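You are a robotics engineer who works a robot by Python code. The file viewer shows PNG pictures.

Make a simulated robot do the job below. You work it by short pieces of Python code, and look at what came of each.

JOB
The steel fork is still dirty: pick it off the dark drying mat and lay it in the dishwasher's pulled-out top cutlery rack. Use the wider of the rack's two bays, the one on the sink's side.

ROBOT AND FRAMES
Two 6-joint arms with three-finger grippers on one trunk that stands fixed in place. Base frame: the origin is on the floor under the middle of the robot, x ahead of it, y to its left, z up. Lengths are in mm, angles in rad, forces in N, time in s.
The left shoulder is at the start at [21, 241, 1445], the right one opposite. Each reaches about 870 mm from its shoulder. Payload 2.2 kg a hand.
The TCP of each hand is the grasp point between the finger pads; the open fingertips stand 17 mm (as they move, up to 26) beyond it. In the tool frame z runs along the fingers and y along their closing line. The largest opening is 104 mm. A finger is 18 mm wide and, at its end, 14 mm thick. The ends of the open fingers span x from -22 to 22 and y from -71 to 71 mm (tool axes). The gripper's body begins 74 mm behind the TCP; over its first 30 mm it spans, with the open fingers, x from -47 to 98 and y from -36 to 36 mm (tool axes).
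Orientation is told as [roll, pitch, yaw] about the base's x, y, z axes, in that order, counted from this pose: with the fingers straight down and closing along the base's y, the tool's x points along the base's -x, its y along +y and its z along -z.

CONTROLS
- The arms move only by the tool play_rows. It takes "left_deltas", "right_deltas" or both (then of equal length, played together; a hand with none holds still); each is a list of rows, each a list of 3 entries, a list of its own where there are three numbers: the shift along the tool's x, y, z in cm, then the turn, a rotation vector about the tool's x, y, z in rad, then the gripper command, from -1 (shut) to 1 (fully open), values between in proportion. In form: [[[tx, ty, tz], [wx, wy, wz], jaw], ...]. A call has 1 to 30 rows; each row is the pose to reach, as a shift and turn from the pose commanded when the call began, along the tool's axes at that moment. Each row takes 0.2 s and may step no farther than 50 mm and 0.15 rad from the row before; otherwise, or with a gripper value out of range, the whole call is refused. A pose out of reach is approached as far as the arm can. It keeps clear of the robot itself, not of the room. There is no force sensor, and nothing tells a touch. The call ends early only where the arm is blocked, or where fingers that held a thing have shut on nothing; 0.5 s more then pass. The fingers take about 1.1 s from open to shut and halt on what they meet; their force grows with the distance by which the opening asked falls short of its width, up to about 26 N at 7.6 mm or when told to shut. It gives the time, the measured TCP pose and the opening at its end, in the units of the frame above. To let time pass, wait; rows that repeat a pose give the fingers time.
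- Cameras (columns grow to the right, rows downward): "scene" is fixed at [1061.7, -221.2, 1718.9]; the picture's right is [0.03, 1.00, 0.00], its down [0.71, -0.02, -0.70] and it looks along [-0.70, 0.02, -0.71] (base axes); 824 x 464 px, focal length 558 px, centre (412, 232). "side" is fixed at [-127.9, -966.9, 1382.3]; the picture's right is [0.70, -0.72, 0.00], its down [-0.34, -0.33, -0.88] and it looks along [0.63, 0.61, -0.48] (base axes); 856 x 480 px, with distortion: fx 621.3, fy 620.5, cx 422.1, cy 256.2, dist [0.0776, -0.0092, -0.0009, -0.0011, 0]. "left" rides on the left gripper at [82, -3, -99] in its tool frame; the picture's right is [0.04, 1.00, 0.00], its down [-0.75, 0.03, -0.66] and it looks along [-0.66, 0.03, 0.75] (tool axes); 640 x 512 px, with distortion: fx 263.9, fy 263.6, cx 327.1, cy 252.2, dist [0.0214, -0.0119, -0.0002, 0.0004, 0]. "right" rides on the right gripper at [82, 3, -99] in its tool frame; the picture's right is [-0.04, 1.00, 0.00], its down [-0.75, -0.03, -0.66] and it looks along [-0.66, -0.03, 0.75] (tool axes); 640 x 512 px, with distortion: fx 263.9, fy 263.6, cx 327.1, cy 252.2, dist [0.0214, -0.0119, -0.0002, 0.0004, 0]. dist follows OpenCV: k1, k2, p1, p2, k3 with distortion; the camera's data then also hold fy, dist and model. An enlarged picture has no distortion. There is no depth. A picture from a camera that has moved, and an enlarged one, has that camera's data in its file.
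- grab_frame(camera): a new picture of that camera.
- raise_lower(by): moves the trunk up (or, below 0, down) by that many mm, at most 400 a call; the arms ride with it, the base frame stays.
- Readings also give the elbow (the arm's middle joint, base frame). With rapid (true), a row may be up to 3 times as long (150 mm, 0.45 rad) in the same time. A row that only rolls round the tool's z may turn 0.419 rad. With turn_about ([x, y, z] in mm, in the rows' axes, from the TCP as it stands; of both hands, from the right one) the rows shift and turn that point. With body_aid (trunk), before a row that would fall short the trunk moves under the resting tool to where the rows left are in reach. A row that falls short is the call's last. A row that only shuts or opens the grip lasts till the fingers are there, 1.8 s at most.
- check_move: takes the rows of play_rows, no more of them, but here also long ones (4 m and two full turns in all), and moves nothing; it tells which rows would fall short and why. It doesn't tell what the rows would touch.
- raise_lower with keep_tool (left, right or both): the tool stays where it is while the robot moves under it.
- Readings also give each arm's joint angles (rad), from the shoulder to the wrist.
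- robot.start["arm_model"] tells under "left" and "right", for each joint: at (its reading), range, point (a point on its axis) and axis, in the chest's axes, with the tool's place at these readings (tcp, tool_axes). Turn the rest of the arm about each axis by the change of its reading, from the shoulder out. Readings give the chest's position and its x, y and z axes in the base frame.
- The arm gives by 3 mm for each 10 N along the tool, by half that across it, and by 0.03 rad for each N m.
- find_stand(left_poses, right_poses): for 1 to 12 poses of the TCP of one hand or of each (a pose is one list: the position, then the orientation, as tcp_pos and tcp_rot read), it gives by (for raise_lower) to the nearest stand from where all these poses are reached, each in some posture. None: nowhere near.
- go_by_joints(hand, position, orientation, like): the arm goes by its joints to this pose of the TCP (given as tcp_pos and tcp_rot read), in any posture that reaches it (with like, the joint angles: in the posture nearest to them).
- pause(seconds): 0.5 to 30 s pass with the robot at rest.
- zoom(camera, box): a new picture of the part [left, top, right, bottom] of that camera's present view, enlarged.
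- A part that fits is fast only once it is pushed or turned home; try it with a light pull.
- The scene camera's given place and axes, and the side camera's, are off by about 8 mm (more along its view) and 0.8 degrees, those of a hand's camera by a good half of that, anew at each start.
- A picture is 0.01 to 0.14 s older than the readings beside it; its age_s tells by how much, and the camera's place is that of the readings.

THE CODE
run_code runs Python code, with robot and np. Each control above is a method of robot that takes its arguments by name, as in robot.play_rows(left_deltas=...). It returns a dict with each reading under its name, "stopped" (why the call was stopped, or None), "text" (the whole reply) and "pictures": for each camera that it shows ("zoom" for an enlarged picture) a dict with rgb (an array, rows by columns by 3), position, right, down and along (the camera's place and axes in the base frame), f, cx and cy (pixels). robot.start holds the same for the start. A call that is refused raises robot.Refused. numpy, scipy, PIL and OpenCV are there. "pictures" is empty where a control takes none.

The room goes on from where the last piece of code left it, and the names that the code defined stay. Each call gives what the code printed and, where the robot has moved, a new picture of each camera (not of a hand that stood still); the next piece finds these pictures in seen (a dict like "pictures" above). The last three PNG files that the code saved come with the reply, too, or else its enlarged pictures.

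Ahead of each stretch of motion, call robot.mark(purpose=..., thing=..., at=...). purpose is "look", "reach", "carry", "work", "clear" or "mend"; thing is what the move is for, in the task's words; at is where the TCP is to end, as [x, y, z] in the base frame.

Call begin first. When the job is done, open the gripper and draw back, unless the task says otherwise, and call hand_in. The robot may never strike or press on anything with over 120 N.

Request:
begin()

```text
The code runs in /workdir/runs/start0.
t: 0.0
left_tcp_pos: [614.4, 241.0, 1118.7]
left_tcp_rot: [0.001, 0.0, 0.0]
left_opening: 104.0
left_joint angles: [0.888, 0.0, 0.0, 1.031, 0.0, -1.92, 0.0]
left_elbow: [304.9, 237.9, 1254.2]
right_tcp_pos: [303.3, -419.2, 1119.1]
right_tcp_rot: [0.001, 0.0, 0.002]
right_opening: 104.2
right_joint angles: [-0.307, 1.445, 0.0, 2.206, 1.286, -1.396, 0.639]
right_elbow: [36.8, -583.7, 1397.3]
trunk travel left (down, up): [-637.0, 105.0]
chest position: [0.6, 0.9, 1444.8]
chest axes: [[1.0, -0.0004, -0.0026], [0.0004, 1.0, 0.0001], [0.0026, -0.0001, 1.0]]
at 0 s; pictures: scene, right, left, side
```

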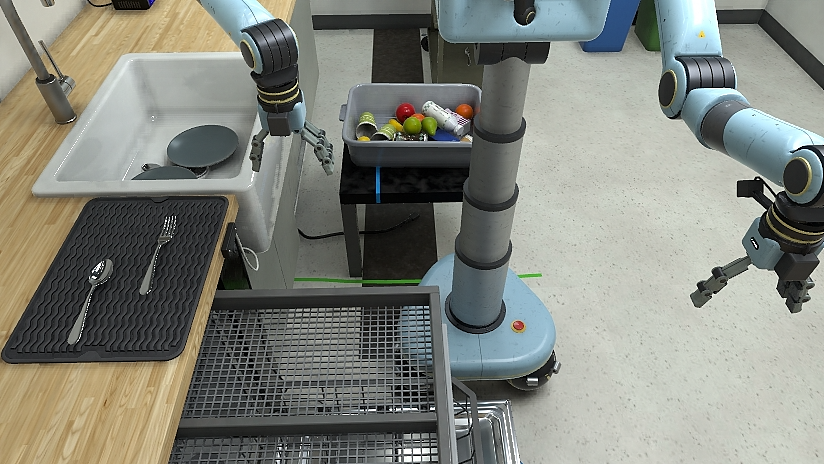

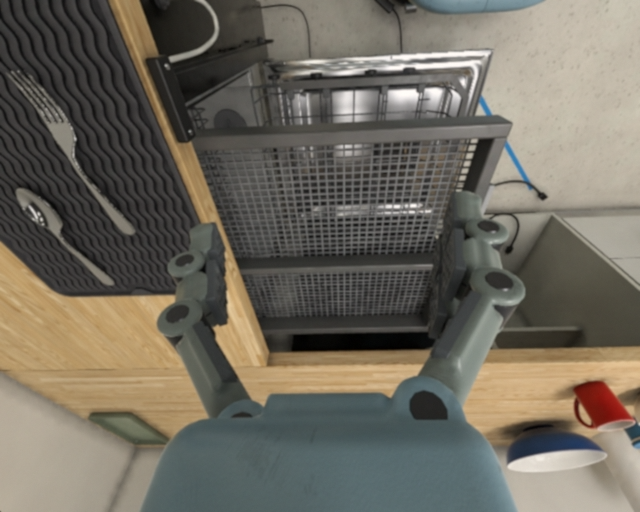

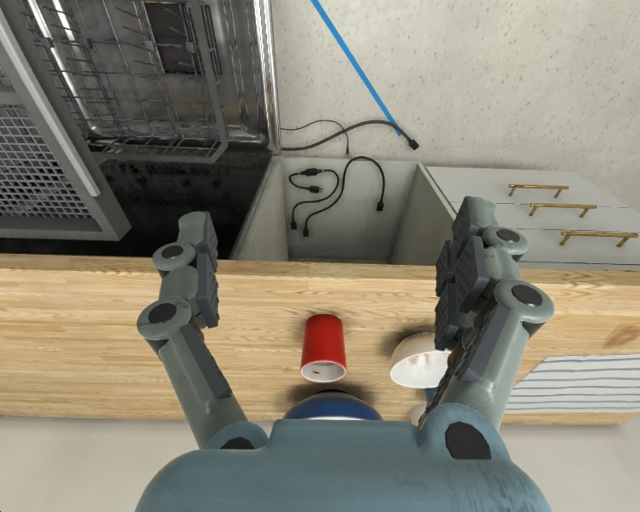

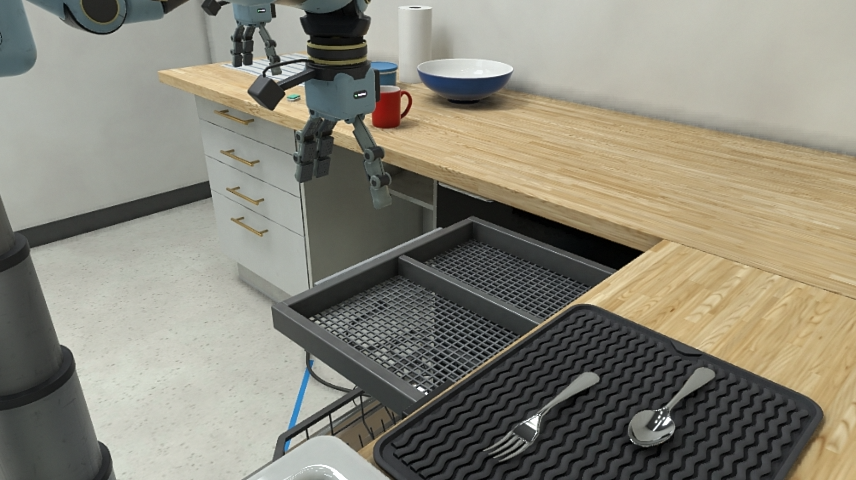

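```python
import numpy as np, cv2
from PIL import Image
S=robot.start
print(S.keys())
for k,p in S['pictures'].items():
    print(k,{a:(b if a!='rgb' else b.shape) for a,b in p.items()})
print(S['arm_model'])
z1=robot.zoom(camera='scene',box=[100,195,230,315])
z2=robot.zoom(camera='side',box=[460,350,640,475])
z3=robot.zoom(camera='right',box=[0,50,200,260])
for i,z in enumerate([z1,z2,z3]):
    p=z['pictures']['zoom']
    print({a:(b if a!='rgb' else b.shape) for a,b in p.items()})
    Image.fromarray(p['rgb']).save(f'z{i}.png')
```

```text
dict_keys(['stopped', 'text', 't', 'left_tcp_pos', 'left_tcp_rot', 'left_opening', 'left_joint angles', 'left_elbow', 'right_tcp_pos', 'right_tcp_rot', 'right_opening', 'right_joint angles', 'right_elbow', 'trunk travel left (down, up)', 'chest position', 'chest axes', 'pictures', 'arm_model'])
scene {'position': array([1061.7, -221.2, 1718.9]), 'right': array([0.0302, 0.9995, 0.    ]), 'down': array([ 0.7139, -0.0216, -0.6999]), 'along': array([-0.6996,  0.0211, -0.7143]), 'f': 557.8, 'cx': 412.0, 'cy': 232.0, 'age_s': 0.088, 'rgb': (464, 824, 3)}
right {'position': array([ 220.1, -416.4, 1219.9]), 'right': array([4.080e-02, 9.991e-01, 8.000e-04]), 'down': array([ 0.7536, -0.0313,  0.6566]), 'along': array([ 0.656 , -0.0261, -0.7543]), 'f': 263.9, 'cx': 327.1, 'cy': 252.2, 'fy': 263.6, 'dist': array([ 0.0214, -0.0119, -0.0002,  0.0004,  0.    ]), 'model': 'radial', 'age_s': 0.024, 'rgb': (512, 640, 3)}
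left {'position': array([ 532.9,  237.8, 1218.7]), 'right': array([-0.039 ,  0.9992,  0.0013]), 'down': array([0.7535, 0.0285, 0.6568]), 'along': array([ 0.6562,  0.0267, -0.754 ]), 'f': 263.9, 'cx': 327.1, 'cy': 252.2, 'fy': 263.6, 'dist': array([ 0.0214, -0.0119, -0.0002,  0.0004,  0.    ]), 'model': 'radial', 'age_s': 0.041, 'rgb': (512, 640, 3)}
side {'position': array([-127.9, -966.9, 1382.3]), 'right': array([ 0.6956, -0.7184,  0.    ]), 'down': array([-0.3426, -0.3318, -0.8789]), 'along': array([ 0.6314,  0.6114, -0.4769]), 'f': 621.3, 'cx': 422.1, 'cy': 256.2, 'fy': 620.5, 'dist': array([ 0.0776, -0.0092, -0.0009, -0.0011,  0.    ]), 'model': 'radial', 'age_s': 0.099, 'rgb': (480, 856, 3)}
{'left': {'at': [0.88907, -0.00017, 0.0, 1.03219, -0.00052, -1.91899, -0.00035], 'range': [[-1.15192, 2.96706], [-0.40143, 2.56563], [0.0, 0.0], [0.03491, 2.51327], [-2.86234, 2.86234], [-2.00713, 2.00713], [-3.00197, 3.00197]], 'point': [[19.5, 170.4, 0.2], [19.5, 241.4, 0.2], [99.4, 241.4, -64.6], [305.2, 241.3, -192.3], [410.9, 241.3, -186.0], [613.2, 241.2, -112.0], [613.3, 241.3, -167.0]], 'axis': [[0.0, -1.0, 0.0001], [0.6298, 0.0001, 0.7768], [0.0, 0.0, 0.0], [-0.0002, -1.0, 0.0003], [-0.9391, 0.0001, -0.3438], [0.0, -1.0, -0.0002], [-0.0027, -0.0002, 1.0]], 'slides': [False, False, False, False, False, False, False], 'tcp': [613.7, 241.3, -324.1], 'tool_axes': [[-1.0, 0.0004, -0.0027], [0.0004, 1.0, 0.0002], [0.0027, 0.0002, -1.0]]}, 'right': {'at': [-0.30631, 1.44461, 0.0, 2.20575, 1.28648, -1.39609, 0.63931], 'range': [[-1.15192, 2.96706], [-0.40143, 2.56563], [0.0, 0.0], [0.03491, 2.51327], [-2.86234, 2.86234], [-2.00713, 2.00713], [-3.00197, 3.00197]], 'point': [[19.5, -170.0, 0.3], [19.5, -241.0, 0.3], [15.6, -343.1, -12.1], [35.5, -581.5, -50.0], [131.9, -546.1, -75.8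], [302.1, -419.3, -112.7], [302.2, -419.3, -167.7]], 'axis': [[0.0, -1.0, 0.0001], [-0.9536, 0.0, 0.3012], [0.0, 0.0, 0.0], [0.2988, -0.1257, 0.946], [0.7901, 0.5885, -0.1714], [0.5975, -0.8019, 0.0012], [0.0027, 0.0005, -1.0]], 'slides': [False, False, False, False, False, False, False], 'tcp': [302.6, -419.2, -324.8], 'tool_axes': [[-1.0, -0.0011, -0.0027], [-0.0011, 1.0, 0.0005], [0.0027, 0.0005, -1.0]]}}
{'position': array([1061.7, -221.2, 1718.9]), 'right': array([0.0302, 0.9995, 0.    ]), 'down': array([ 0.7139, -0.0216, -0.6999]), 'along': array([-0.6996,  0.0211, -0.7143]), 'f': 2156.8, 'cx': 1367.1, 'cy': 143.1, 'age_s': 0.088, 'rgb': (464, 824, 3)}
{'position': array([-127.9, -966.9, 1382.3]), 'right': array([ 0.6956, -0.7184,  0.    ]), 'down': array([-0.3426, -0.3318, -0.8789]), 'along': array([ 0.6314,  0.6114, -0.4769]), 'f': 2398.5, 'cx': -61.5, 'cy': -359.6, 'age_s': 0.099, 'rgb': (479, 856, 3)}
{'position': array([ 220.1, -416.4, 1219.9]), 'right': array([4.080e-02, 9.991e-01, 8.000e-04]), 'down': array([ 0.7536, -0.0313,  0.6566]), 'along': array([ 0.656 , -0.0261, -0.7543]), 'f': 636.5, 'cx': 812.3, 'cy': 493.0, 'age_s': 0.024, 'rgb': (512, 640, 3)}
at 0 s; pictures: z0.png, z1.png, z2.png
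```

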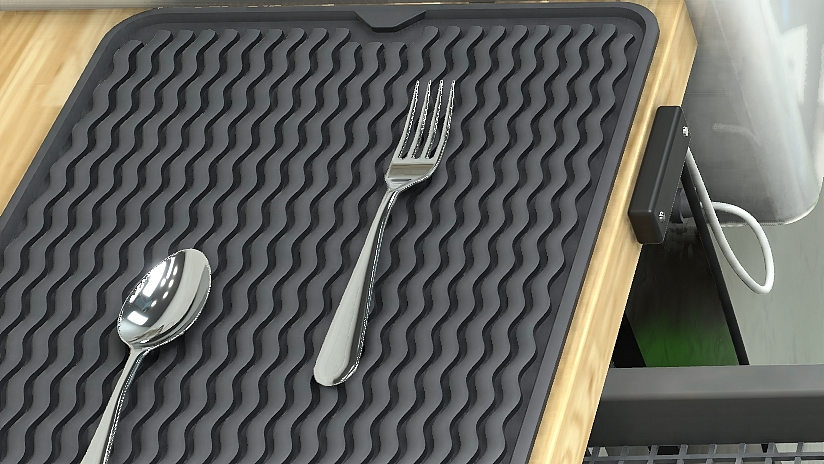

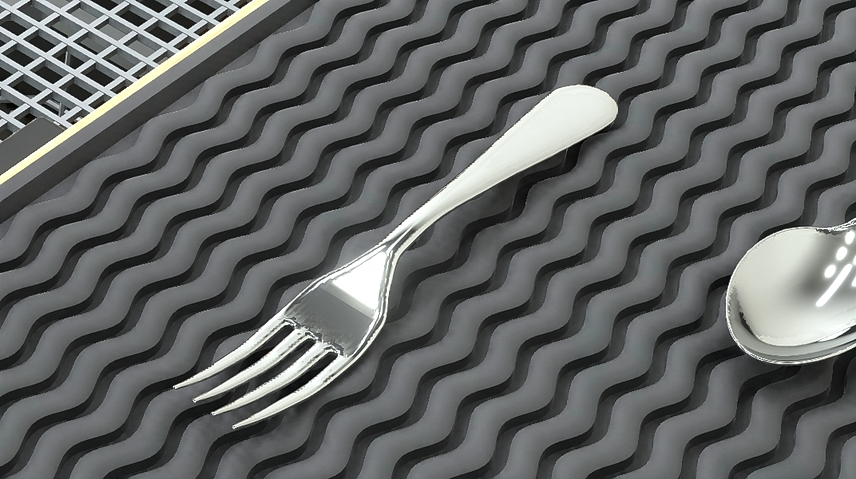

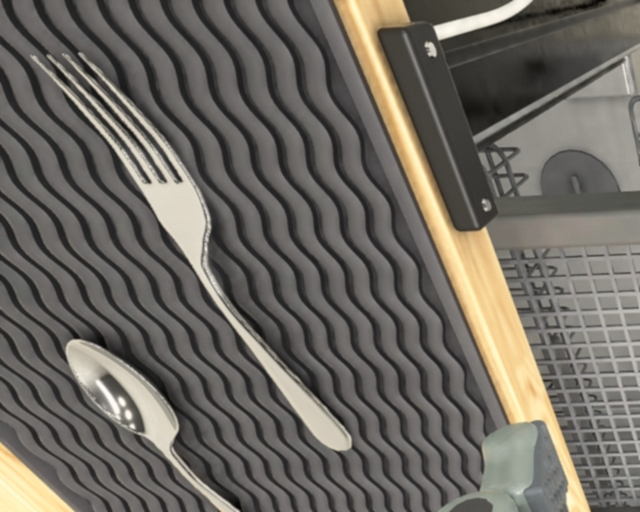

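```python
def ray(p,uv):
    u,v=uv
    if 'dist' in p:
        K=np.array([[p['f'],0,p['cx']],[0,p['fy'],p['cy']],[0,0,1.]])
        xy=cv2.undistortPoints(np.array([[[u,v]]],float),K,np.array(p['dist']))[0,0]
    else:
        xy=np.array([(u-p['cx'])/p['f'],(v-p['cy'])/p['f']])
    d=xy[0]*np.array(p['right'])+xy[1]*np.array(p['down'])+np.array(p['along'])
    return np.array(p['position'],float),d/np.linalg.norm(d)
def tri(*obs):
    A=np.zeros((3,3));b=np.zeros(3);rs=[ray(p,uv) for p,uv in obs]
    for o,d in rs:
        M=np.eye(3)-np.outer(d,d);A+=M;b+=M@o
    X=np.linalg.solve(A,b)
    return X.round(1),[round(float(np.linalg.norm(np.cross(X-o,d))),1) for o,d in rs]
def onz(p,uv,z):
    o,d=ray(p,uv);return (o+d*(z-o[2])/d[2]).round(1)
def proj(p,X):
    d=np.array(X,float)-p['position'];c=np.array([d@p['right'],d@p['down'],d@p['along']])
    if 'dist' in p:
        K=np.array([[p['f'],0,p['cx']],[0,p['fy'],p['cy']],[0,0,1.]])
        return cv2.projectPoints(c[None],np.zeros(3),np.zeros(3),K,np.array(p['dist']))[0][0,0]
    return np.array([p['cx']+p['f']*c[0]/c[2],p['cy']+p['f']*c[1]/c[2]])
a,b,c=[z['pictures']['zoom'] for z in (z1,z2,z3)]
P0=S['pictures']
pts={'handle_end':[(329,385),(614,99),(347,449)],'neck':[(392,191),(391,247),(200,268)],
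'tineL(-y)':[(417,81),(233,428),(32,56)],'tineR':[(454,81),(174,387),(81,54)],'slot mid':[(413,158),(310,337),(162,182)],'spoon tip':[(196,249),(733,322),(70,341)]}
for k,v in pts.items():
    print(k,tri((a,v[0]),(b,v[1]),(c,v[2])),tri((a,v[0]),(b,v[1])),tri((a,v[0]),(c,v[2])),tri((b,v[1]),(c,v[2])))
z4=robot.zoom(camera='scene',box=[160,270,480,464])
z5=robot.zoom(camera='side',box=[260,200,630,420])
z6=robot.zoom(camera='right',box=[180,90,530,370])
for i,z in enumerate([z4,z5,z6]):
    Image.fromarray(z['pictures']['zoom']['rgb']).save(f'z{i}.png')
```

```text
handle_end (array([ 428.3, -701.2,  914.9]), [14.6, 13.7, 8.7]) (array([ 420.7, -704.2,  911.1]), [12.7, 12.7]) (array([ 427.8, -685.7,  929.2]), [3.5, 3.5]) (array([ 441.9, -710.3,  904.6]), [3.7, 3.7])
neck (array([ 315. , -699.5,  928.2]), [14.1, 11.3, 8.4]) (array([ 308.5, -700.5,  924.6]), [11.5, 11.5]) (array([ 318. , -683.5,  944.1]), [4.1, 4.1]) (array([ 322.5, -708.4,  921.4]), [3.6, 3.6])
tineL(-y) (array([ 234.2, -709.3,  927.1]), [13.9, 10.0, 8.1]) (array([ 228.3, -709.4,  924.2]), [11.0, 11.0]) (array([ 241. , -691.5,  945.4]), [3.5, 3.5]) (array([ 239.4, -718. ,  921.6]), [3.1, 3.1])
tineR (array([ 234.7, -690. ,  927. ]), [14.0, 10.0, 8.1]) (array([ 229.1, -689.8,  923.9]), [11.1, 11.1]) (array([ 241.2, -672.9,  945.3]), [4.0, 4.0]) (array([ 239.6, -698.7,  921.6]), [3.0, 3.0])
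slot mid (array([ 281.3, -700.1,  918.2]), [12.7, 9.5, 8.1]) (array([ 275.4, -700.5,  914.8]), [10.0, 10.0]) (array([ 285.7, -685.1,  934.2]), [3.9, 3.9]) (array([ 287.1, -708.1,  912.5]), [3.7, 3.7])
spoon tip (array([ 348.7, -783.6,  930.9]), [12.4, 9.3, 7.1]) (array([ 344.6, -784. ,  926.9]), [10.0, 10.0]) (array([ 350.4, -769.3,  942. ]), [5.0, 5.0]) (array([ 354.3, -792.3,  927.8]), [2.9, 2.9])
at 0 s; pictures: z0.png, z1.png, z2.png
```

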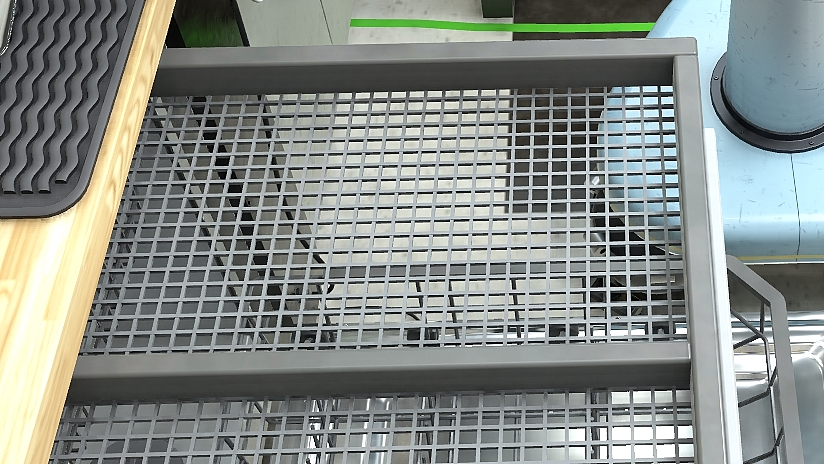

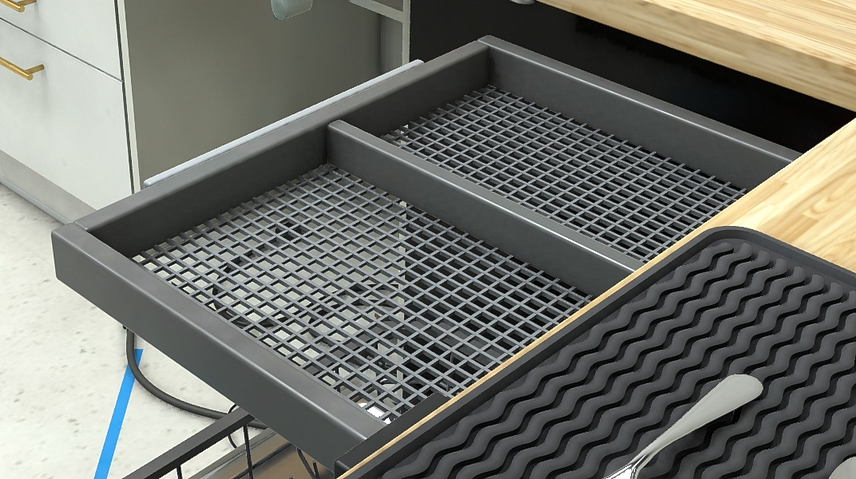

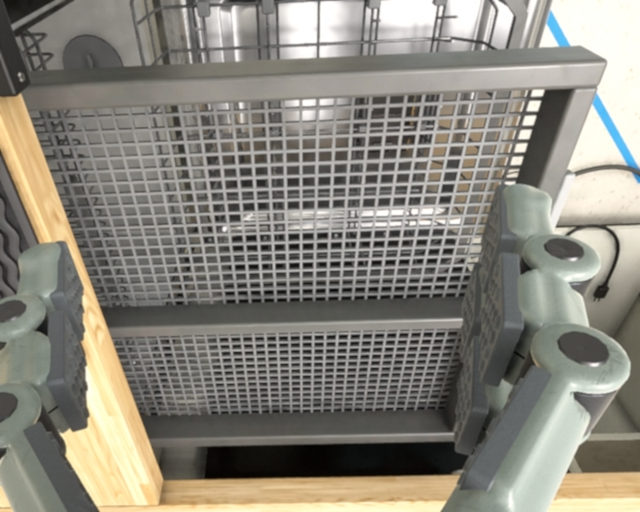

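```python
d,e,f=[z['pictures']['zoom'] for z in (z4,z5,z6)]
print('corner',tri((d,(696,38)),(e,(52,232)),(f,(606,61))))
print('div',tri((d,(688,342)),(e,(328,125))))
print('counter inner',tri((P0['side'],(665,239)),(P0['right'],(269,365))))
z7=robot.zoom(camera='scene',box=[220,80,370,185])
z8=robot.zoom(camera='side',box=[240,60,440,220])
z9=robot.zoom(camera='scene',box=[670,190,824,320])
for i,z in enumerate([z7,z8,z9]):
    Image.fromarray(z['pictures']['zoom']['rgb']).save(f'z{i}.png')
g,h,i9=[z['pictures']['zoom'] for z in (z7,z8,z9)]
for p in (g,h):
    for dy in(-59,0,59):
        print(proj(p,[303.3,-419.2+dy,1119.1-17]))
for dy in(-59,0,59):
    print(proj(i9,[614.4,241+dy,1118.7-17]))
```

```text
corner (array([ 337.6, -150.7,  803.7]), [12.1, 9.5, 6.2])
div (array([ 611.5, -174.1,  796.3]), [10.0, 10.0])
counter inner (array([ 872.4, -591.5,  892.3]), [7.1, 7.1])
[214.91339577 405.81508084]
[366.15281231 402.90884587]
[517.00331481 400.01008431]
[537.46684671 418.21341489]
[436.90806085 376.94611445]
[345.68837748 339.51139357]
[370.72534829 421.36303653]
[522.82816637 417.59753417]
[674.43581135 413.84429046]
at 0 s; pictures: z0.png, z1.png, z2.png
```

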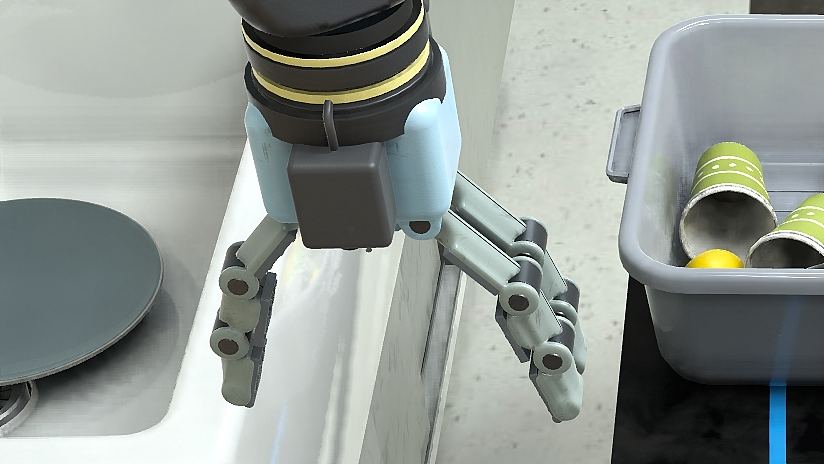

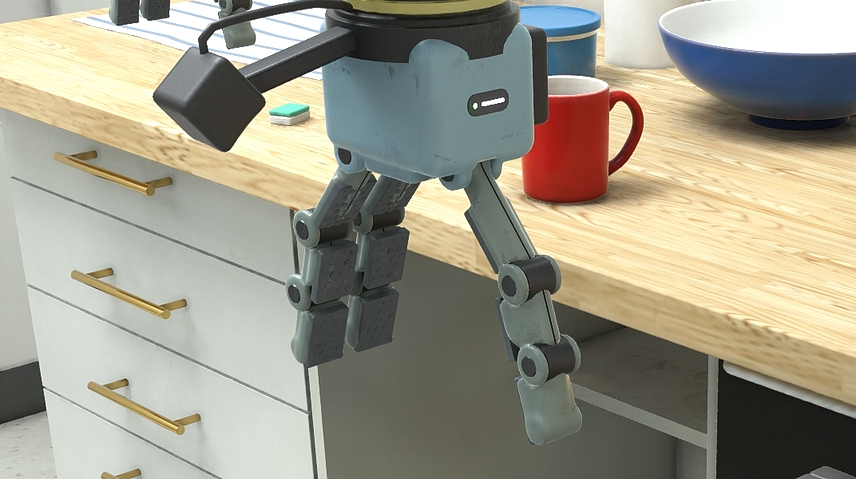

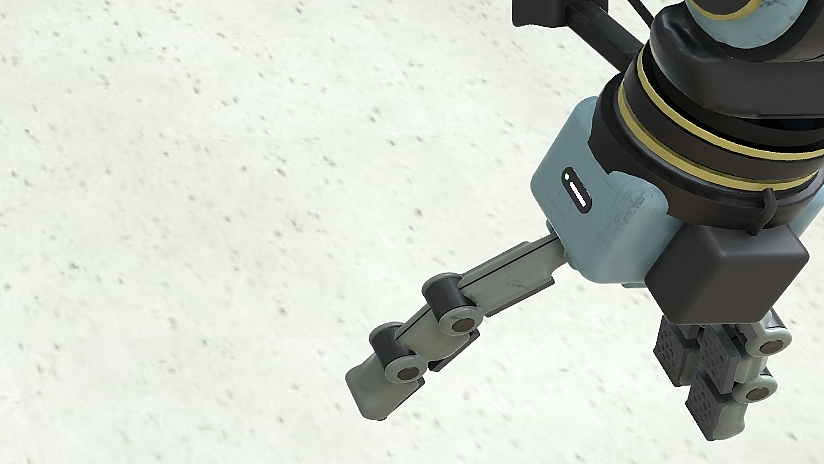

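```python
from scipy.optimize import least_squares
from scipy.spatial.transform import Rotation as R
def corr(p,x):
    # x: rotvec, shift in camera axes
    M=np.array([p['right'],p['down'],p['along']]).T
    U,_,Vt=np.linalg.svd(M);M=U@Vt
    M2=M@R.from_rotvec(x[:3]).as_matrix()
    q=dict(p);q['right'],q['down'],q['along']=M2.T;q['position']=np.array(p['position'])+M@x[3:6]
    return q
OBS={}
for k,v in pts.items():
    OBS[k]=[('scene',a,v[0]),('side',b,v[1]),('right',c,v[2])]
del OBS['spoon tip']
OBS['corner']=[('scene',d,(696,38)),('side',e,(52,232)),('right',f,(606,61))]
OBS['div-']=[('scene',d,(688,342)),('side',e,(328,125))]
OBS['div+']=[('scene',d,(690,359)),('side',e,(339,120))]
OBS['inner']=[('scene',d,(674,56)),('side',e,(87,231)),('right',f,(573,89))]
OBS['counter inner']=[('side',P0['side'],(665,239)),('right',P0['right'],(269,365))]
OBS['screw1']=[('scene',a,(686,131)),('right',c,(431,49))]
OBS['screw2']=[('scene',a,(661,215)),('right',c,(486,205))]
KNOWN=[('scene',g,(236,406),[312.3,-478.2,1102]),('scene',g,(566,419),[325.3,-360.2,1102]),
('side',h,(559,437),[303.3,-485.2,1102]),('side',h,(325,362),[290.3,-367.2,1102]),('side',h,(375,346),[316.3,-367.2,1102]),
('scene',i9,(372,417),[623.4,182,1101.7]),('scene',i9,(724,438),[636.4,300,1101.7])]
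cams=['scene','side','right']
def BA():
    keys=list(OBS)
    x0=np.concatenate([np.zeros(18)]+[tri(*[(p,uv) for _,p,uv in OBS[k]])[0] for k in keys])
    def err(cn,p,uv,X,x):
        o,dd=ray(corr(p,x[6*cams.index(cn):][:6]),uv);return np.cross(X-o,dd)
    def res(x):
        r=[]
        for j,s in enumerate([1,1,.55]):
            r+=list(x[6*j:6*j+3]/(s*0.009));r+=list(x[6*j+3:6*j+6]/(s*np.array([5,5,8])))
        for j,k in enumerate(keys):
            for cn,p,uv in OBS[k]: r+=list(err(cn,p,uv,x[18+3*j:21+3*j],x)/1.0)
        for cn,p,uv,X in KNOWN: r+=list(err(cn,p,uv,np.array(X),x)/(2.0 if cn!='right' else 1.0))
        return np.array(r)
    s=least_squares(res,x0,x_scale='jac')
    C=np.linalg.inv(s.jac.T@s.jac);sd=np.sqrt(np.diag(C))
    CAL={cn:s.x[6*j:6*j+6] for j,cn in enumerate(cams)}
    print('cost',s.cost)
    for cn in cams: print(cn,np.degrees(CAL[cn][:3]).round(2),CAL[cn][3:].round(1))
    PT={}
    for j,k in enumerate(keys):
        PT[k]=s.x[18+3*j:21+3*j]
        print(k,PT[k].round(1),sd[18+3*j:21+3*j].round(1),[round(float(np.linalg.norm(err(cn,p,uv,PT[k],s.x))),1) for cn,p,uv in OBS[k]])
    print([round(float(np.linalg.norm(err(cn,p,uv,np.array(X),s.x))),1) for cn,p,uv,X in KNOWN])
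    return CAL,PT
CAL,PT=BA()
z10=robot.zoom(camera='right',box=[140,200,290,345])
z11=robot.zoom(camera='right',box=[390,180,560,345])
for i,z in enumerate([z10,z11]):
    Image.fromarray(z['pictures']['zoom']['rgb']).save(f'z{i}.png')
```

```text
cost 32.17109742645951
scene [-0.34 -0.59  0.03] [ -1.    2.6 -12.6]
side [ 0.59 -0.1  -0.29] [0.9 1.3 8.9]
right [ 0.19 -0.23  0.09] [-1.5 -1.6  0.5]
handle_end [ 433.8 -705.9  915.8] [1.9 2.  2. ] [1.4, 1.5, 1.4]
neck [ 319.5 -704.6  929.5] [1.9 2.  1.9] [0.2, 0.2, 0.2]
tineL(-y) [ 238.6 -714.3  928.9] [2.  2.1 1.9] [0.4, 0.2, 0.3]
tineR [ 238.9 -695.1  928.8] [1.9 2.  1.9] [0.3, 0.2, 0.3]
slot mid [ 285.8 -705.2  919.8] [1.9 2.1 1.9] [1.5, 1.4, 0.4]
corner [ 341.2 -156.9  806.2] [1.8 1.4 2.1] [0.7, 0.6, 0.3]
div- [ 620.5 -177.6  802.6] [1.8 1.6 2.6] [0.5, 0.5]
div+ [ 634.1 -177.3  802.7] [1.8 1.6 2.7] [0.0, 0.0]
inner [ 361.  -176.5  807.3] [1.8 1.4 2.1] [0.2, 0.4, 0.4]
counter inner [ 853.2 -590.7  904.8] [4.3 2.4 3.5] [0.3, 0.3]
screw1 [ 245.8 -579.3  894. ] [2.  1.9 2.4] [0.5, 0.5]
screw2 [ 308.  -579.8  894.7] [1.9 1.9 2.2] [0.3, 0.3]
[5.2, 7.9, 3.2, 2.0, 2.5, 6.5, 3.6]
at 0 s; pictures: z0.png, z1.png
```

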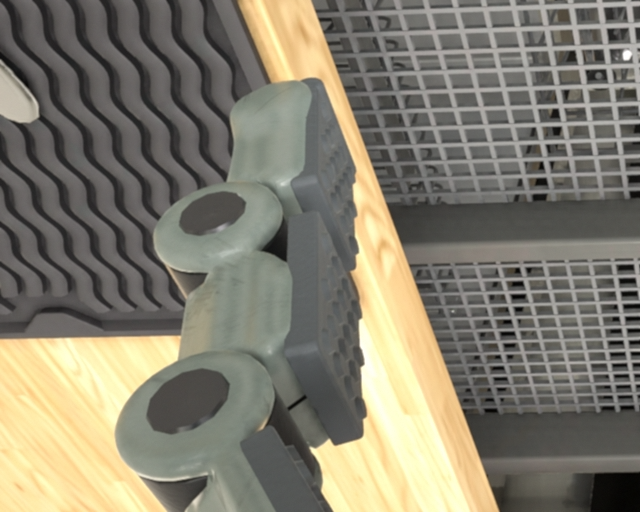

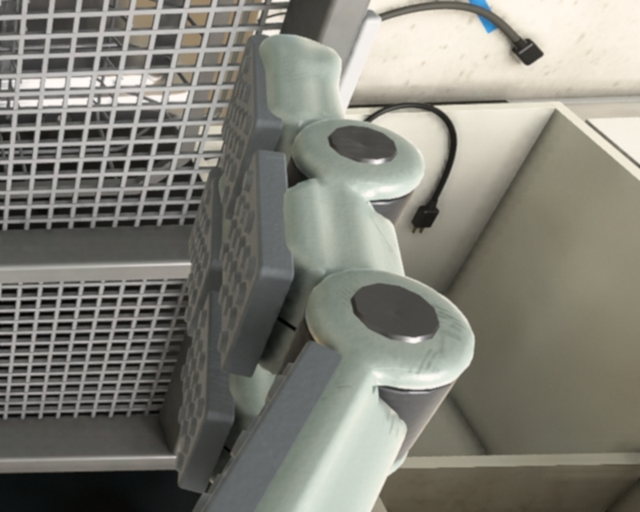

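```python
R0=np.diag([-1.,1,-1])
def Rt(rot): return R.from_euler('xyz',rot).as_matrix()@R0
def totool(p,pos,rot):
    M=Rt(rot);q=dict(p);q['position']=M.T@(np.array(p['position'])-pos)
    for k in('right','down','along'): q[k]=M.T@p[k]
    return q
def onx(p,uv,x):
    o,dd=ray(p,uv);return (o+dd*(x-o[0])/dd[0]).round(1)
j10,j11=[z['pictures']['zoom'] for z in (z10,z11)]
pos,rot=np.array(S['right_tcp_pos']),S['right_tcp_rot']
t10=totool(j10,pos,rot);t11=totool(j11,pos,rot)
print(t10['position'])
print(onx(t10,(322,79),9),onx(t10,(232,100),9),onx(t10,(213,212),11),onx(t10,(188,402),11),onx(t10,(318,176),9),onx(t10,(320,212),10),onx(t10,(318,345),10))
print(onx(t11,(253,35),22),onx(t11,(340,50),22),onx(t11,(362,144),24),onx(t11,(395,312),24),onx(t11,(255,118),22),onx(t11,(256,152),23),onx(t11,(260,275),23))
gs=corr(g,CAL['scene']);hs=corr(h,CAL['side'])
ts=totool(hs,pos,rot);tg=totool(gs,pos,rot)
print('thumb dist joint',tri((t10,(213,212)),(ts,(528,367))),'mid',tri((t10,(188,402)),(ts,(508,286))))
print('finger dist joint',tri((t11,(362,144)),(ts,(294,294))),'mid',tri((t11,(395,312)),(ts,(302,230))))
print(onx(tg,(228,347),-11),onx(tg,(237,287),-11),onx(tg,(551,361),-24),onx(tg,(518,302),-24))
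```

```text
[  83.1942336     3.06719279 -100.79698321]
[  9.  -56.6  10.4] [  9.  -68.    5.9] [ 11.  -59.3 -19.8] [ 11.  -50.5 -47.1] [  9.  -50.1 -11.4] [ 10.  -46.9 -19.3] [ 10.  -40.6 -39.7]
[22.  58.2  9.5] [22.  68.6  4.2] [ 24.   59.6 -21.2] [ 24.   50.7 -47.8] [ 22.   50.8 -12.1] [ 23.   47.6 -20.7] [ 23.   40.7 -41.4]
thumb dist joint (array([  6.6, -63.6, -12.8]), [1.4, 1.4]) mid (array([  6.6, -54.3, -41.6]), [1.8, 1.8])
finger dist joint (array([15.5, 68. , -9.4]), [0.3, 0.3]) mid (array([ 14.2,  59.4, -37.9]), [0.9, 0.9])
[-11.  -60.7 -13.1] [-11.  -51.3 -41.5] [-24.   64.8 -13. ] [-24.   55.8 -41.3]
at 0 s; pictures: none, as the robot has not moved
```

```python
KNOWN=[('scene',g,(236,406),[312.3,-419.2-63,1104]),('scene',g,(566,419),[325.3,-419.2+63,1104]),
('side',h,(559,437),[303.3,-419.2-70,1106.5]),('side',h,(325,362),[290.3,-419.2+57.5,1102]),('side',h,(375,346),[316.3,-419.2+57.5,1102]),
('scene',i9,(372,417),[623.4,241-63,1103.7]),('scene',i9,(724,438),[636.4,241+63,1103.7]),
('right',j10,(322,79),[303.3-8,-419.2-57.5,1102.6]),('right',j11,(253,35),[303.3-21,-419.2+57.5,1102.6])]
CAL,PT=BA()
es=corr(e,CAL['side']);ds=corr(d,CAL['scene']);fs=corr(f,CAL['right'])
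def ony(p,uv,y):
    o,dd=ray(p,uv);return (o+dd*(y-o[1])/dd[1]).round(1)
print('floor at divider corner',onx(es,(328,164),PT['div-'][0]),ony(es,(328,164),PT['div-'][1]))
print('floor at front wall',onx(ds,(672,86),PT['inner'][0]),onx(ds,(300,94),PT['inner'][0]))
print('outer bottom',onx(es,(57,279),PT['corner'][0]))
zt=PT['corner'][2]
print('far inner corner',onz(es,(490,47),zt),'front -y inner corner',onz(es,(388,424),zt), onz(es,(437,392),zt))
print('front wall inner',onz(fs,(30,108),zt),onz(fs,(300,98),zt),'divider',onz(fs,(115,327),zt),onz(fs,(455,318),zt))
print(robot.find_stand(right_poses=[[355,-705,940,0,0,0],[355,-705,1010,0,0,0],[510,-390,1000,0,0,0],[510,-390,785,0,0,0]])['text'])
```

```text
cost 19.93231247648376
scene [-0.38 -0.43 -0.1 ] [ -3.4   1.5 -13.2]
side [ 0.43 -0.12 -0.32] [ 0.3 -1.7  7.7]
right [ 0.15 -0.15 -0.04] [-0.7 -2.3  1.5]
handle_end [ 434.7 -704.7  915.5] [1.6 1.7 1.7] [1.6, 1.8, 1.7]
neck [ 320.5 -703.3  929.1] [1.5 1.7 1.6] [0.2, 0.2, 0.2]
tineL(-y) [ 239.6 -713.1  928.5] [1.6 1.8 1.7] [0.4, 0.3, 0.3]
tineR [ 239.9 -693.8  928.4] [1.5 1.7 1.7] [0.2, 0.2, 0.2]
slot mid [ 286.8 -703.9  919.4] [1.5 1.7 1.7] [1.5, 1.4, 0.3]
corner [ 340.6 -156.   805.8] [1.5 1.3 1.9] [0.9, 0.3, 0.8]
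div- [ 620.1 -176.6  802. ] [1.7 1.5 2.4] [0.5, 0.5]
div+ [ 633.6 -176.2  802. ] [1.7 1.5 2.4] [0.0, 0.0]
inner [ 360.4 -175.6  806.9] [1.5 1.3 1.9] [0.2, 0.3, 0.4]
counter inner [ 856.  -588.9  903.3] [4.2 2.  3.2] [0.1, 0.1]
screw1 [ 246.5 -578.2  893.9] [1.6 1.6 2.2] [0.5, 0.5]
screw2 [ 308.6 -578.7  894.5] [1.5 1.5 2. ] [0.1, 0.1]
[2.7, 4.4, 1.9, 0.7, 0.4, 2.9, 0.8, 1.7, 1.6]
floor at divider corner [ 620.1 -175.1  761. ] [ 618.7 -176.6  762.1]
floor at front wall [ 360.4 -176.5  763.9] [ 360.4 -506.6  764. ]
outer bottom [ 340.6 -154.9  761.1]
far inner corner [ 845.  -176.8  805.8] front -y inner corner [ 363.2 -499.1  805.8] [ 408.5 -500.1  805.8]
front wall inner [ 358.  -625.3  805.8] [ 359.2 -398.4  805.8] divider [ 616.4 -618.5  805.8] [ 617.9 -217.9  805.8]
by: None
at 0 s; pictures: scene, side
```

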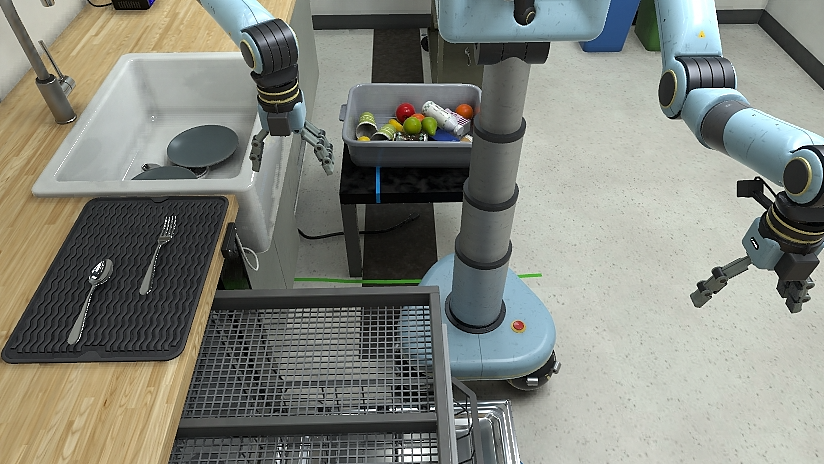

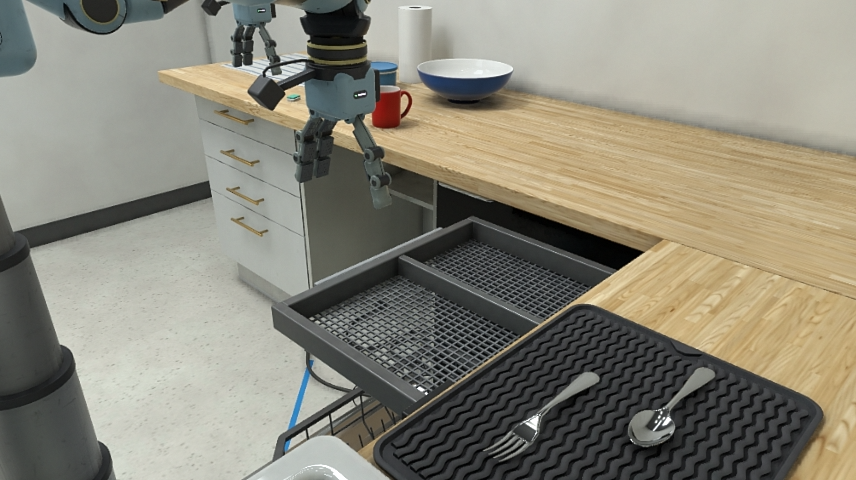

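```python
for P in [[355,-705,940],[355,-705,1010],[510,-390,1000],[510,-390,900],[510,-390,785],[510,-450,785],[510,-320,785]]:
    print(P,robot.find_stand(right_poses=[P+[0,0,0]])['text'])
cmd_p=np.array([303.3,-419.2,1119.1]);cmd_R=Rt([0,0,0])
def row(P,rot,j,p0=None,Rc=None):
    p0=cmd_p if p0 is None else p0;Rc=cmd_R if Rc is None else Rc
    return [list(map(float,Rc.T@(np.array(P)-p0)/10)),list(map(float,R.from_matrix(Rc.T@Rt(rot)).as_rotvec())),float(j)]
print(robot.check_move(right_deltas=[row(P,[0,0,0],0) for P in [[355,-705,1010],[355,-705,940],[355,-705,1000],[510,-450,990],[510,-390,900],[510,-390,785]]])['text'])
```

```text
[355, -705, 940] by: -200.0
[355, -705, 1010] by: -200.0
[510, -390, 1000] by: 0.0
[510, -390, 900] by: -100.0
[510, -390, 785] by: -200.0
[510, -450, 785] by: -300.0
[510, -320, 785] by: -200.0
right hand would fall short: row 1, 6 (row 1: the arm can't take that pose from this posture; short by 300.0 mm and 0.0 rad; the last pose is in reach with the trunk moved by -100.0 mm; with body_aid the robot looks for a place from which the rows are in reach)
at 0 s; pictures: scene, side
```

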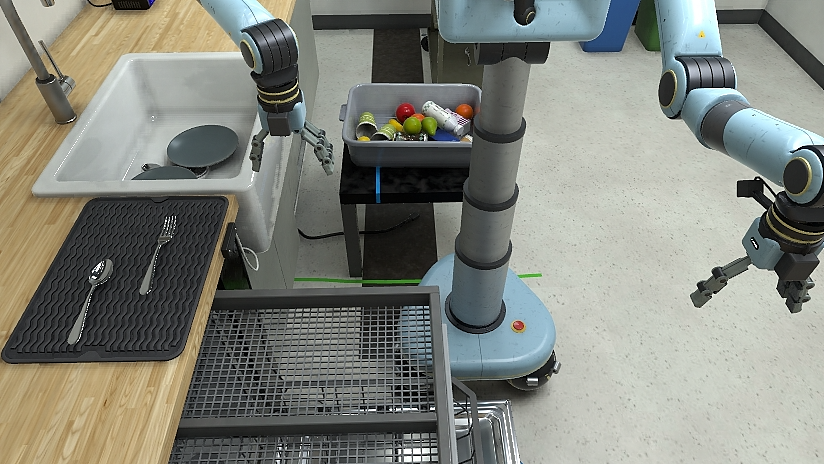

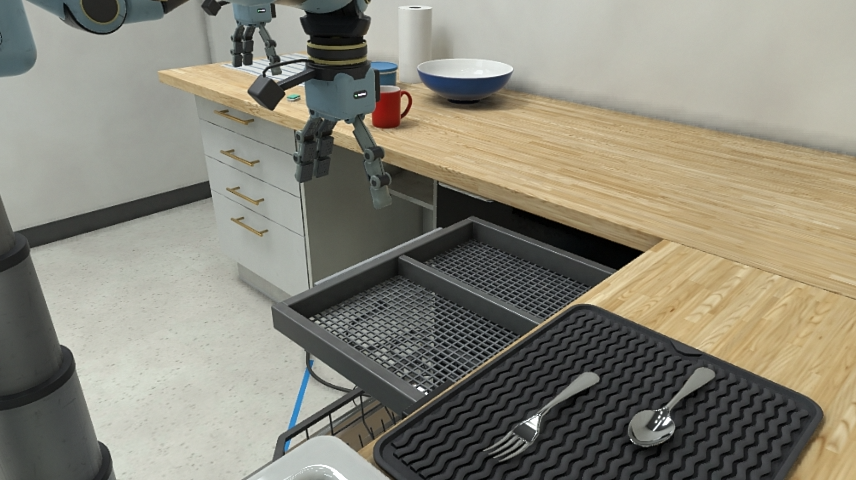

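```python
AM=S['arm_model']['right']
at=np.array(AM['at']);rng=np.array(AM['range']);PTS=np.array(AM['point']);AX=np.array(AM['axis'])
idx=[0,1,3,4,5,6]
def fk(q,full=False):
    Rm=np.eye(3);t=np.zeros(3);js=[]
    for i in idx:
        js.append(Rm@PTS[i]+t)
        Ri=R.from_rotvec(AX[i]/np.linalg.norm(AX[i])*(q[i]-at[i])).as_matrix()
        t=Rm@(PTS[i]-Ri@PTS[i])+t;Rm=Rm@Ri
    p=Rm@np.array(AM['tcp'])+t;M=Rm@np.array(AM['tool_axes']).T
    return (p,M,js) if full else (p,M)
def ik(P,rot,q0,cz):
    Pc=np.array(P)-[0.6,0.5,cz];Mt=Rt(rot)
    def res(x):
        q=np.zeros(7);q[idx]=x;p,M=fk(q)
        return np.r_[p-Pc,300*R.from_matrix(Mt.T@M).as_rotvec()]
    s=least_squares(res,np.clip(np.array(q0)[idx],rng[idx,0]+1e-4,rng[idx,1]-1e-4),bounds=(rng[idx,0],rng[idx,1]))
    q=np.zeros(7);q[idx]=s.x
    return q,np.linalg.norm(s.fun)
np.set_printoptions(suppress=True,linewidth=160)
def allik(P,rot,cz,n=25):
    rs=np.random.RandomState(0);out=[]
    for _ in range(n):
        q,e_=ik(P,rot,rs.uniform(rng[:,0],rng[:,1]),cz)
        if e_<0.5 and not any(np.abs(q-o).max()<0.02 for o in out): out.append(q)
    return out
def trace(way,q,n=6):
    for (A,ra,ca),(B,rb,cb) in zip(way[:-1],way[1:]):
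        for s in np.linspace(0,1,n+1)[1:]:
            P=np.array(A)*(1-s)+np.array(B)*s;r=np.array(ra)*(1-s)+np.array(rb)*s;cz=ca*(1-s)+cb*s
            q,e_=ik(P,r,q,cz);print(P.round(),round(cz),q[idx].round(2),round(e_,1),'elbow',(fk(q,1)[2][2]+[0,0,cz]).round())
    return q
Z=[0,0,0]
trace([(cmd_p,Z,1445),([355,-705,1010],Z,1445),([355,-705,940],Z,1445)],at,8)
for cz in (1445,1345,1245):
    for P in ([355,-705,940],[510,-390,785]):
        print(cz,P,[q[idx].round(2) for q in allik(P,Z,cz,12)])
```

```text
[ 310. -455. 1105.] 1445 [-0.41  1.57  2.09  1.36 -1.22  0.56] 3.7 elbow [  47. -584. 1433.]
[ 316. -491. 1092.] 1445 [-0.44  1.57  1.97  1.39 -1.17  0.44] 5.3 elbow [  47. -584. 1432.]
[ 323. -526. 1078.] 1445 [-0.47  1.57  1.85  1.43 -1.12  0.31] 2.9 elbow [  47. -584. 1432.]
[ 329. -562. 1065.] 1445 [-0.35  1.41  1.72  1.36 -1.25  0.16] 0.0 elbow [  29. -580. 1383.]
[ 336. -598. 1051.] 1445 [-0.22  1.27  1.57  1.27 -1.36 -0.  ] 0.0 elbow [  28. -569. 1340.]
[ 342. -634. 1037.] 1445 [-0.08  1.17  1.4   1.19 -1.42 -0.16] 0.0 elbow [  38. -557. 1308.]
[ 349. -669. 1024.] 1445 [ 0.06  1.08  1.2   1.09 -1.46 -0.33] 0.0 elbow [  60. -544. 1285.]
[ 355. -705. 1010.] 1445 [ 0.24  1.    0.95  0.96 -1.46 -0.51] 0.0 elbow [  94. -530. 1273.]
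[ 355. -705. 1001.] 1445 [ 0.26  0.98  0.93  0.95 -1.45 -0.53] 0.0 elbow [  97. -527. 1269.]
[ 355. -705.  992.] 1445 [ 0.27  0.97  0.9   0.93 -1.44 -0.54] 0.0 elbow [ 101. -523. 1265.]
[ 355. -705.  984.] 1445 [ 0.28  0.95  0.87  0.91 -1.42 -0.56] 0.0 elbow [ 104. -520. 1262.]
[ 355. -705.  975.] 1445 [ 0.3   0.93  0.83  0.89 -1.4  -0.58] 0.0 elbow [ 109. -517. 1259.]
[ 355. -705.  966.] 1445 [ 0.31  0.92  0.8   0.87 -1.39 -0.6 ] 0.0 elbow [ 113. -513. 1256.]
[ 355. -705.  958.] 1445 [ 0.33  0.9   0.76  0.86 -1.37 -0.62] 0.0 elbow [ 118. -510. 1253.]
[ 355. -705.  949.] 1445 [ 0.35  0.88  0.72  0.84 -1.35 -0.64] 0.0 elbow [ 124. -506. 1251.]
[ 355. -705.  940.] 1445 [ 0.38  0.86  0.67  0.82 -1.32 -0.66] 0.0 elbow [ 130. -502. 1250.]
1445 [355, -705, 940] [array([ 0.38,  0.86,  0.67,  0.82, -1.32, -0.66])]
1445 [510, -390, 785] []
1345 [355, -705, 940] [array([ 0.21,  1.06,  1.03,  1.03, -1.51, -0.47])]
1345 [510, -390, 785] [array([ 0.5 ,  0.27,  0.91,  0.24, -1.43, -0.17])]
1245 [355, -705, 940] [array([ 0.17,  1.26,  1.19,  1.22, -1.62, -0.36])]
1245 [510, -390, 785] [array([ 0.47,  0.32,  1.26,  0.29, -1.75, -0.1 ])]
at 0 s; pictures: none, as the robot has not moved
```

```python
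from math import comb
def bez(C,n,ease=True):
    C=np.array(C,float);m=len(C)-1
    t=np.linspace(0,1,400);B=sum(comb(m,i)*((1-t)**(m-i)*t**i)[:,None]*C[i] for i in range(m+1))
    L=np.r_[0,np.cumsum(np.linalg.norm(np.diff(B,axis=0),axis=1))]
    u=np.linspace(0,1,n+1)[1:]
    s=(0.3*u+0.7*(3*u*u-2*u**3)) if ease else u
    return np.array([np.interp(s*L[-1],L,B[:,k]) for k in range(3)]).T,s
HOV=np.array([352,-703.7,985.])
path,s=bez([cmd_p,[375,-490,1065],[355,-690,1050],HOV],12)
q=at
for P in path:
    q,e_=ik(P,Z,q,1445);print(P.round(),q[idx].round(2),round(e_,1))
print(np.linalg.norm(np.diff(np.vstack([cmd_p,path]),axis=0),axis=1).round())
J0=-0.3
rows=[row(P,Z,1+(J0-1)*min(1,(i+1)/9)) for i,P in enumerate(path)]
print(robot.check_move(right_deltas=rows+[row([352,-703.7,938],Z,J0)])['text'])
```

```text
[ 311. -428. 1113.] [-0.24  1.32  2.16  1.23 -1.51  0.57] 0.0
[ 322. -443. 1104.] [-0.2   1.25  2.09  1.2  -1.55  0.49] 0.0
[ 333. -466. 1094.] [-0.17  1.21  1.99  1.18 -1.56  0.39] 0.0
[ 342. -495. 1083.] [-0.15  1.19  1.89  1.17 -1.54  0.29] 0.0
[ 350. -528. 1073.] [-0.13  1.18  1.77  1.17 -1.52  0.18] 0.0
[ 354. -563. 1062.] [-0.09  1.16  1.64  1.16 -1.51  0.06] 0.0
[ 356. -599. 1051.] [-0.05  1.14  1.5   1.14 -1.5  -0.06] 0.0
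[ 357. -632. 1040.] [ 0.01  1.1   1.36  1.11 -1.49 -0.19] 0.0
[ 356. -662. 1027.] [ 0.09  1.06  1.21  1.06 -1.48 -0.31] 0.0
[ 354. -685. 1012.] [ 0.16  1.02  1.07  1.01 -1.47 -0.42] 0.0
[ 353. -699.  997.] [ 0.22  0.99  0.96  0.96 -1.44 -0.5 ] 0.0
[ 352. -704.  985.] [ 0.26  0.96  0.89  0.93 -1.42 -0.55] 0.0
[13. 21. 27. 32. 35. 37. 37. 35. 32. 27. 21. 13.]
every row is in reach
at 0 s; pictures: scene, side
```

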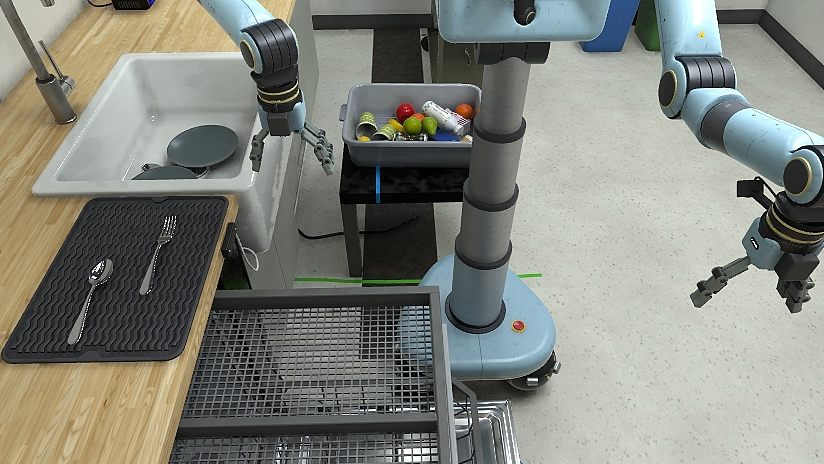

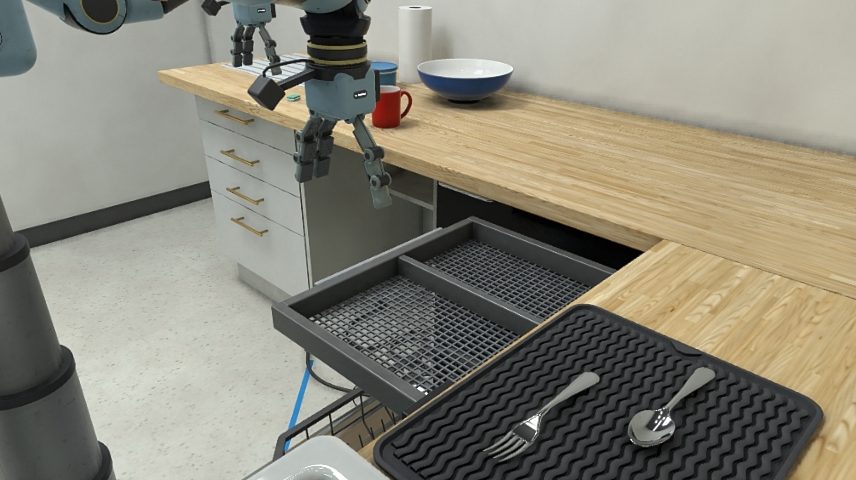

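```python
robot.mark(purpose='reach',thing='steel fork',at=[352,-703.7,940])
r1=robot.play_rows(right_deltas=rows);print(r1['text'])
cmd_p=HOV.copy()
k1=robot.zoom(camera='scene',box=[100,195,230,315])['pictures']['zoom']
k2=robot.zoom(camera='side',box=[450,300,660,475])['pictures']['zoom']
k3=robot.zoom(camera='right',box=[170,0,480,320])['pictures']['zoom']
for i,p in enumerate([k1,k2,k3]): Image.fromarray(p['rgb']).save(f'z{i}.png')
```

```text
t: 3.6
left_tcp_pos: [614.0, 241.3, 1118.9]
left_tcp_rot: [0.001, 0.0, 0.0]
left_opening: 104.0
left_joint angles: [0.888, 0.0, 0.0, 1.033, 0.0, -1.92, -0.002]
left_elbow: [304.9, 237.9, 1254.2]
right_tcp_pos: [350.5, -703.7, 985.5]
right_tcp_rot: [0.004, 0.004, 0.005]
right_opening: 36.2
right_joint angles: [0.244, 0.967, 0.0, 0.906, 0.942, -1.422, -0.545]
right_elbow: [99.0, -523.7, 1263.2]
right joints allow a turn about the tool's z of: [3.491, -2.443]
trunk travel left (down, up): [-637.0, 105.0]
chest position: [0.5, 0.8, 1444.9]
chest axes: [[1.0, 0.0, -0.0025], [0.0, 1.0, 0.0002], [0.0025, -0.0002, 1.0]]
at 4 s; pictures: scene, right, side, z0.png, z1.png, z2.png
```

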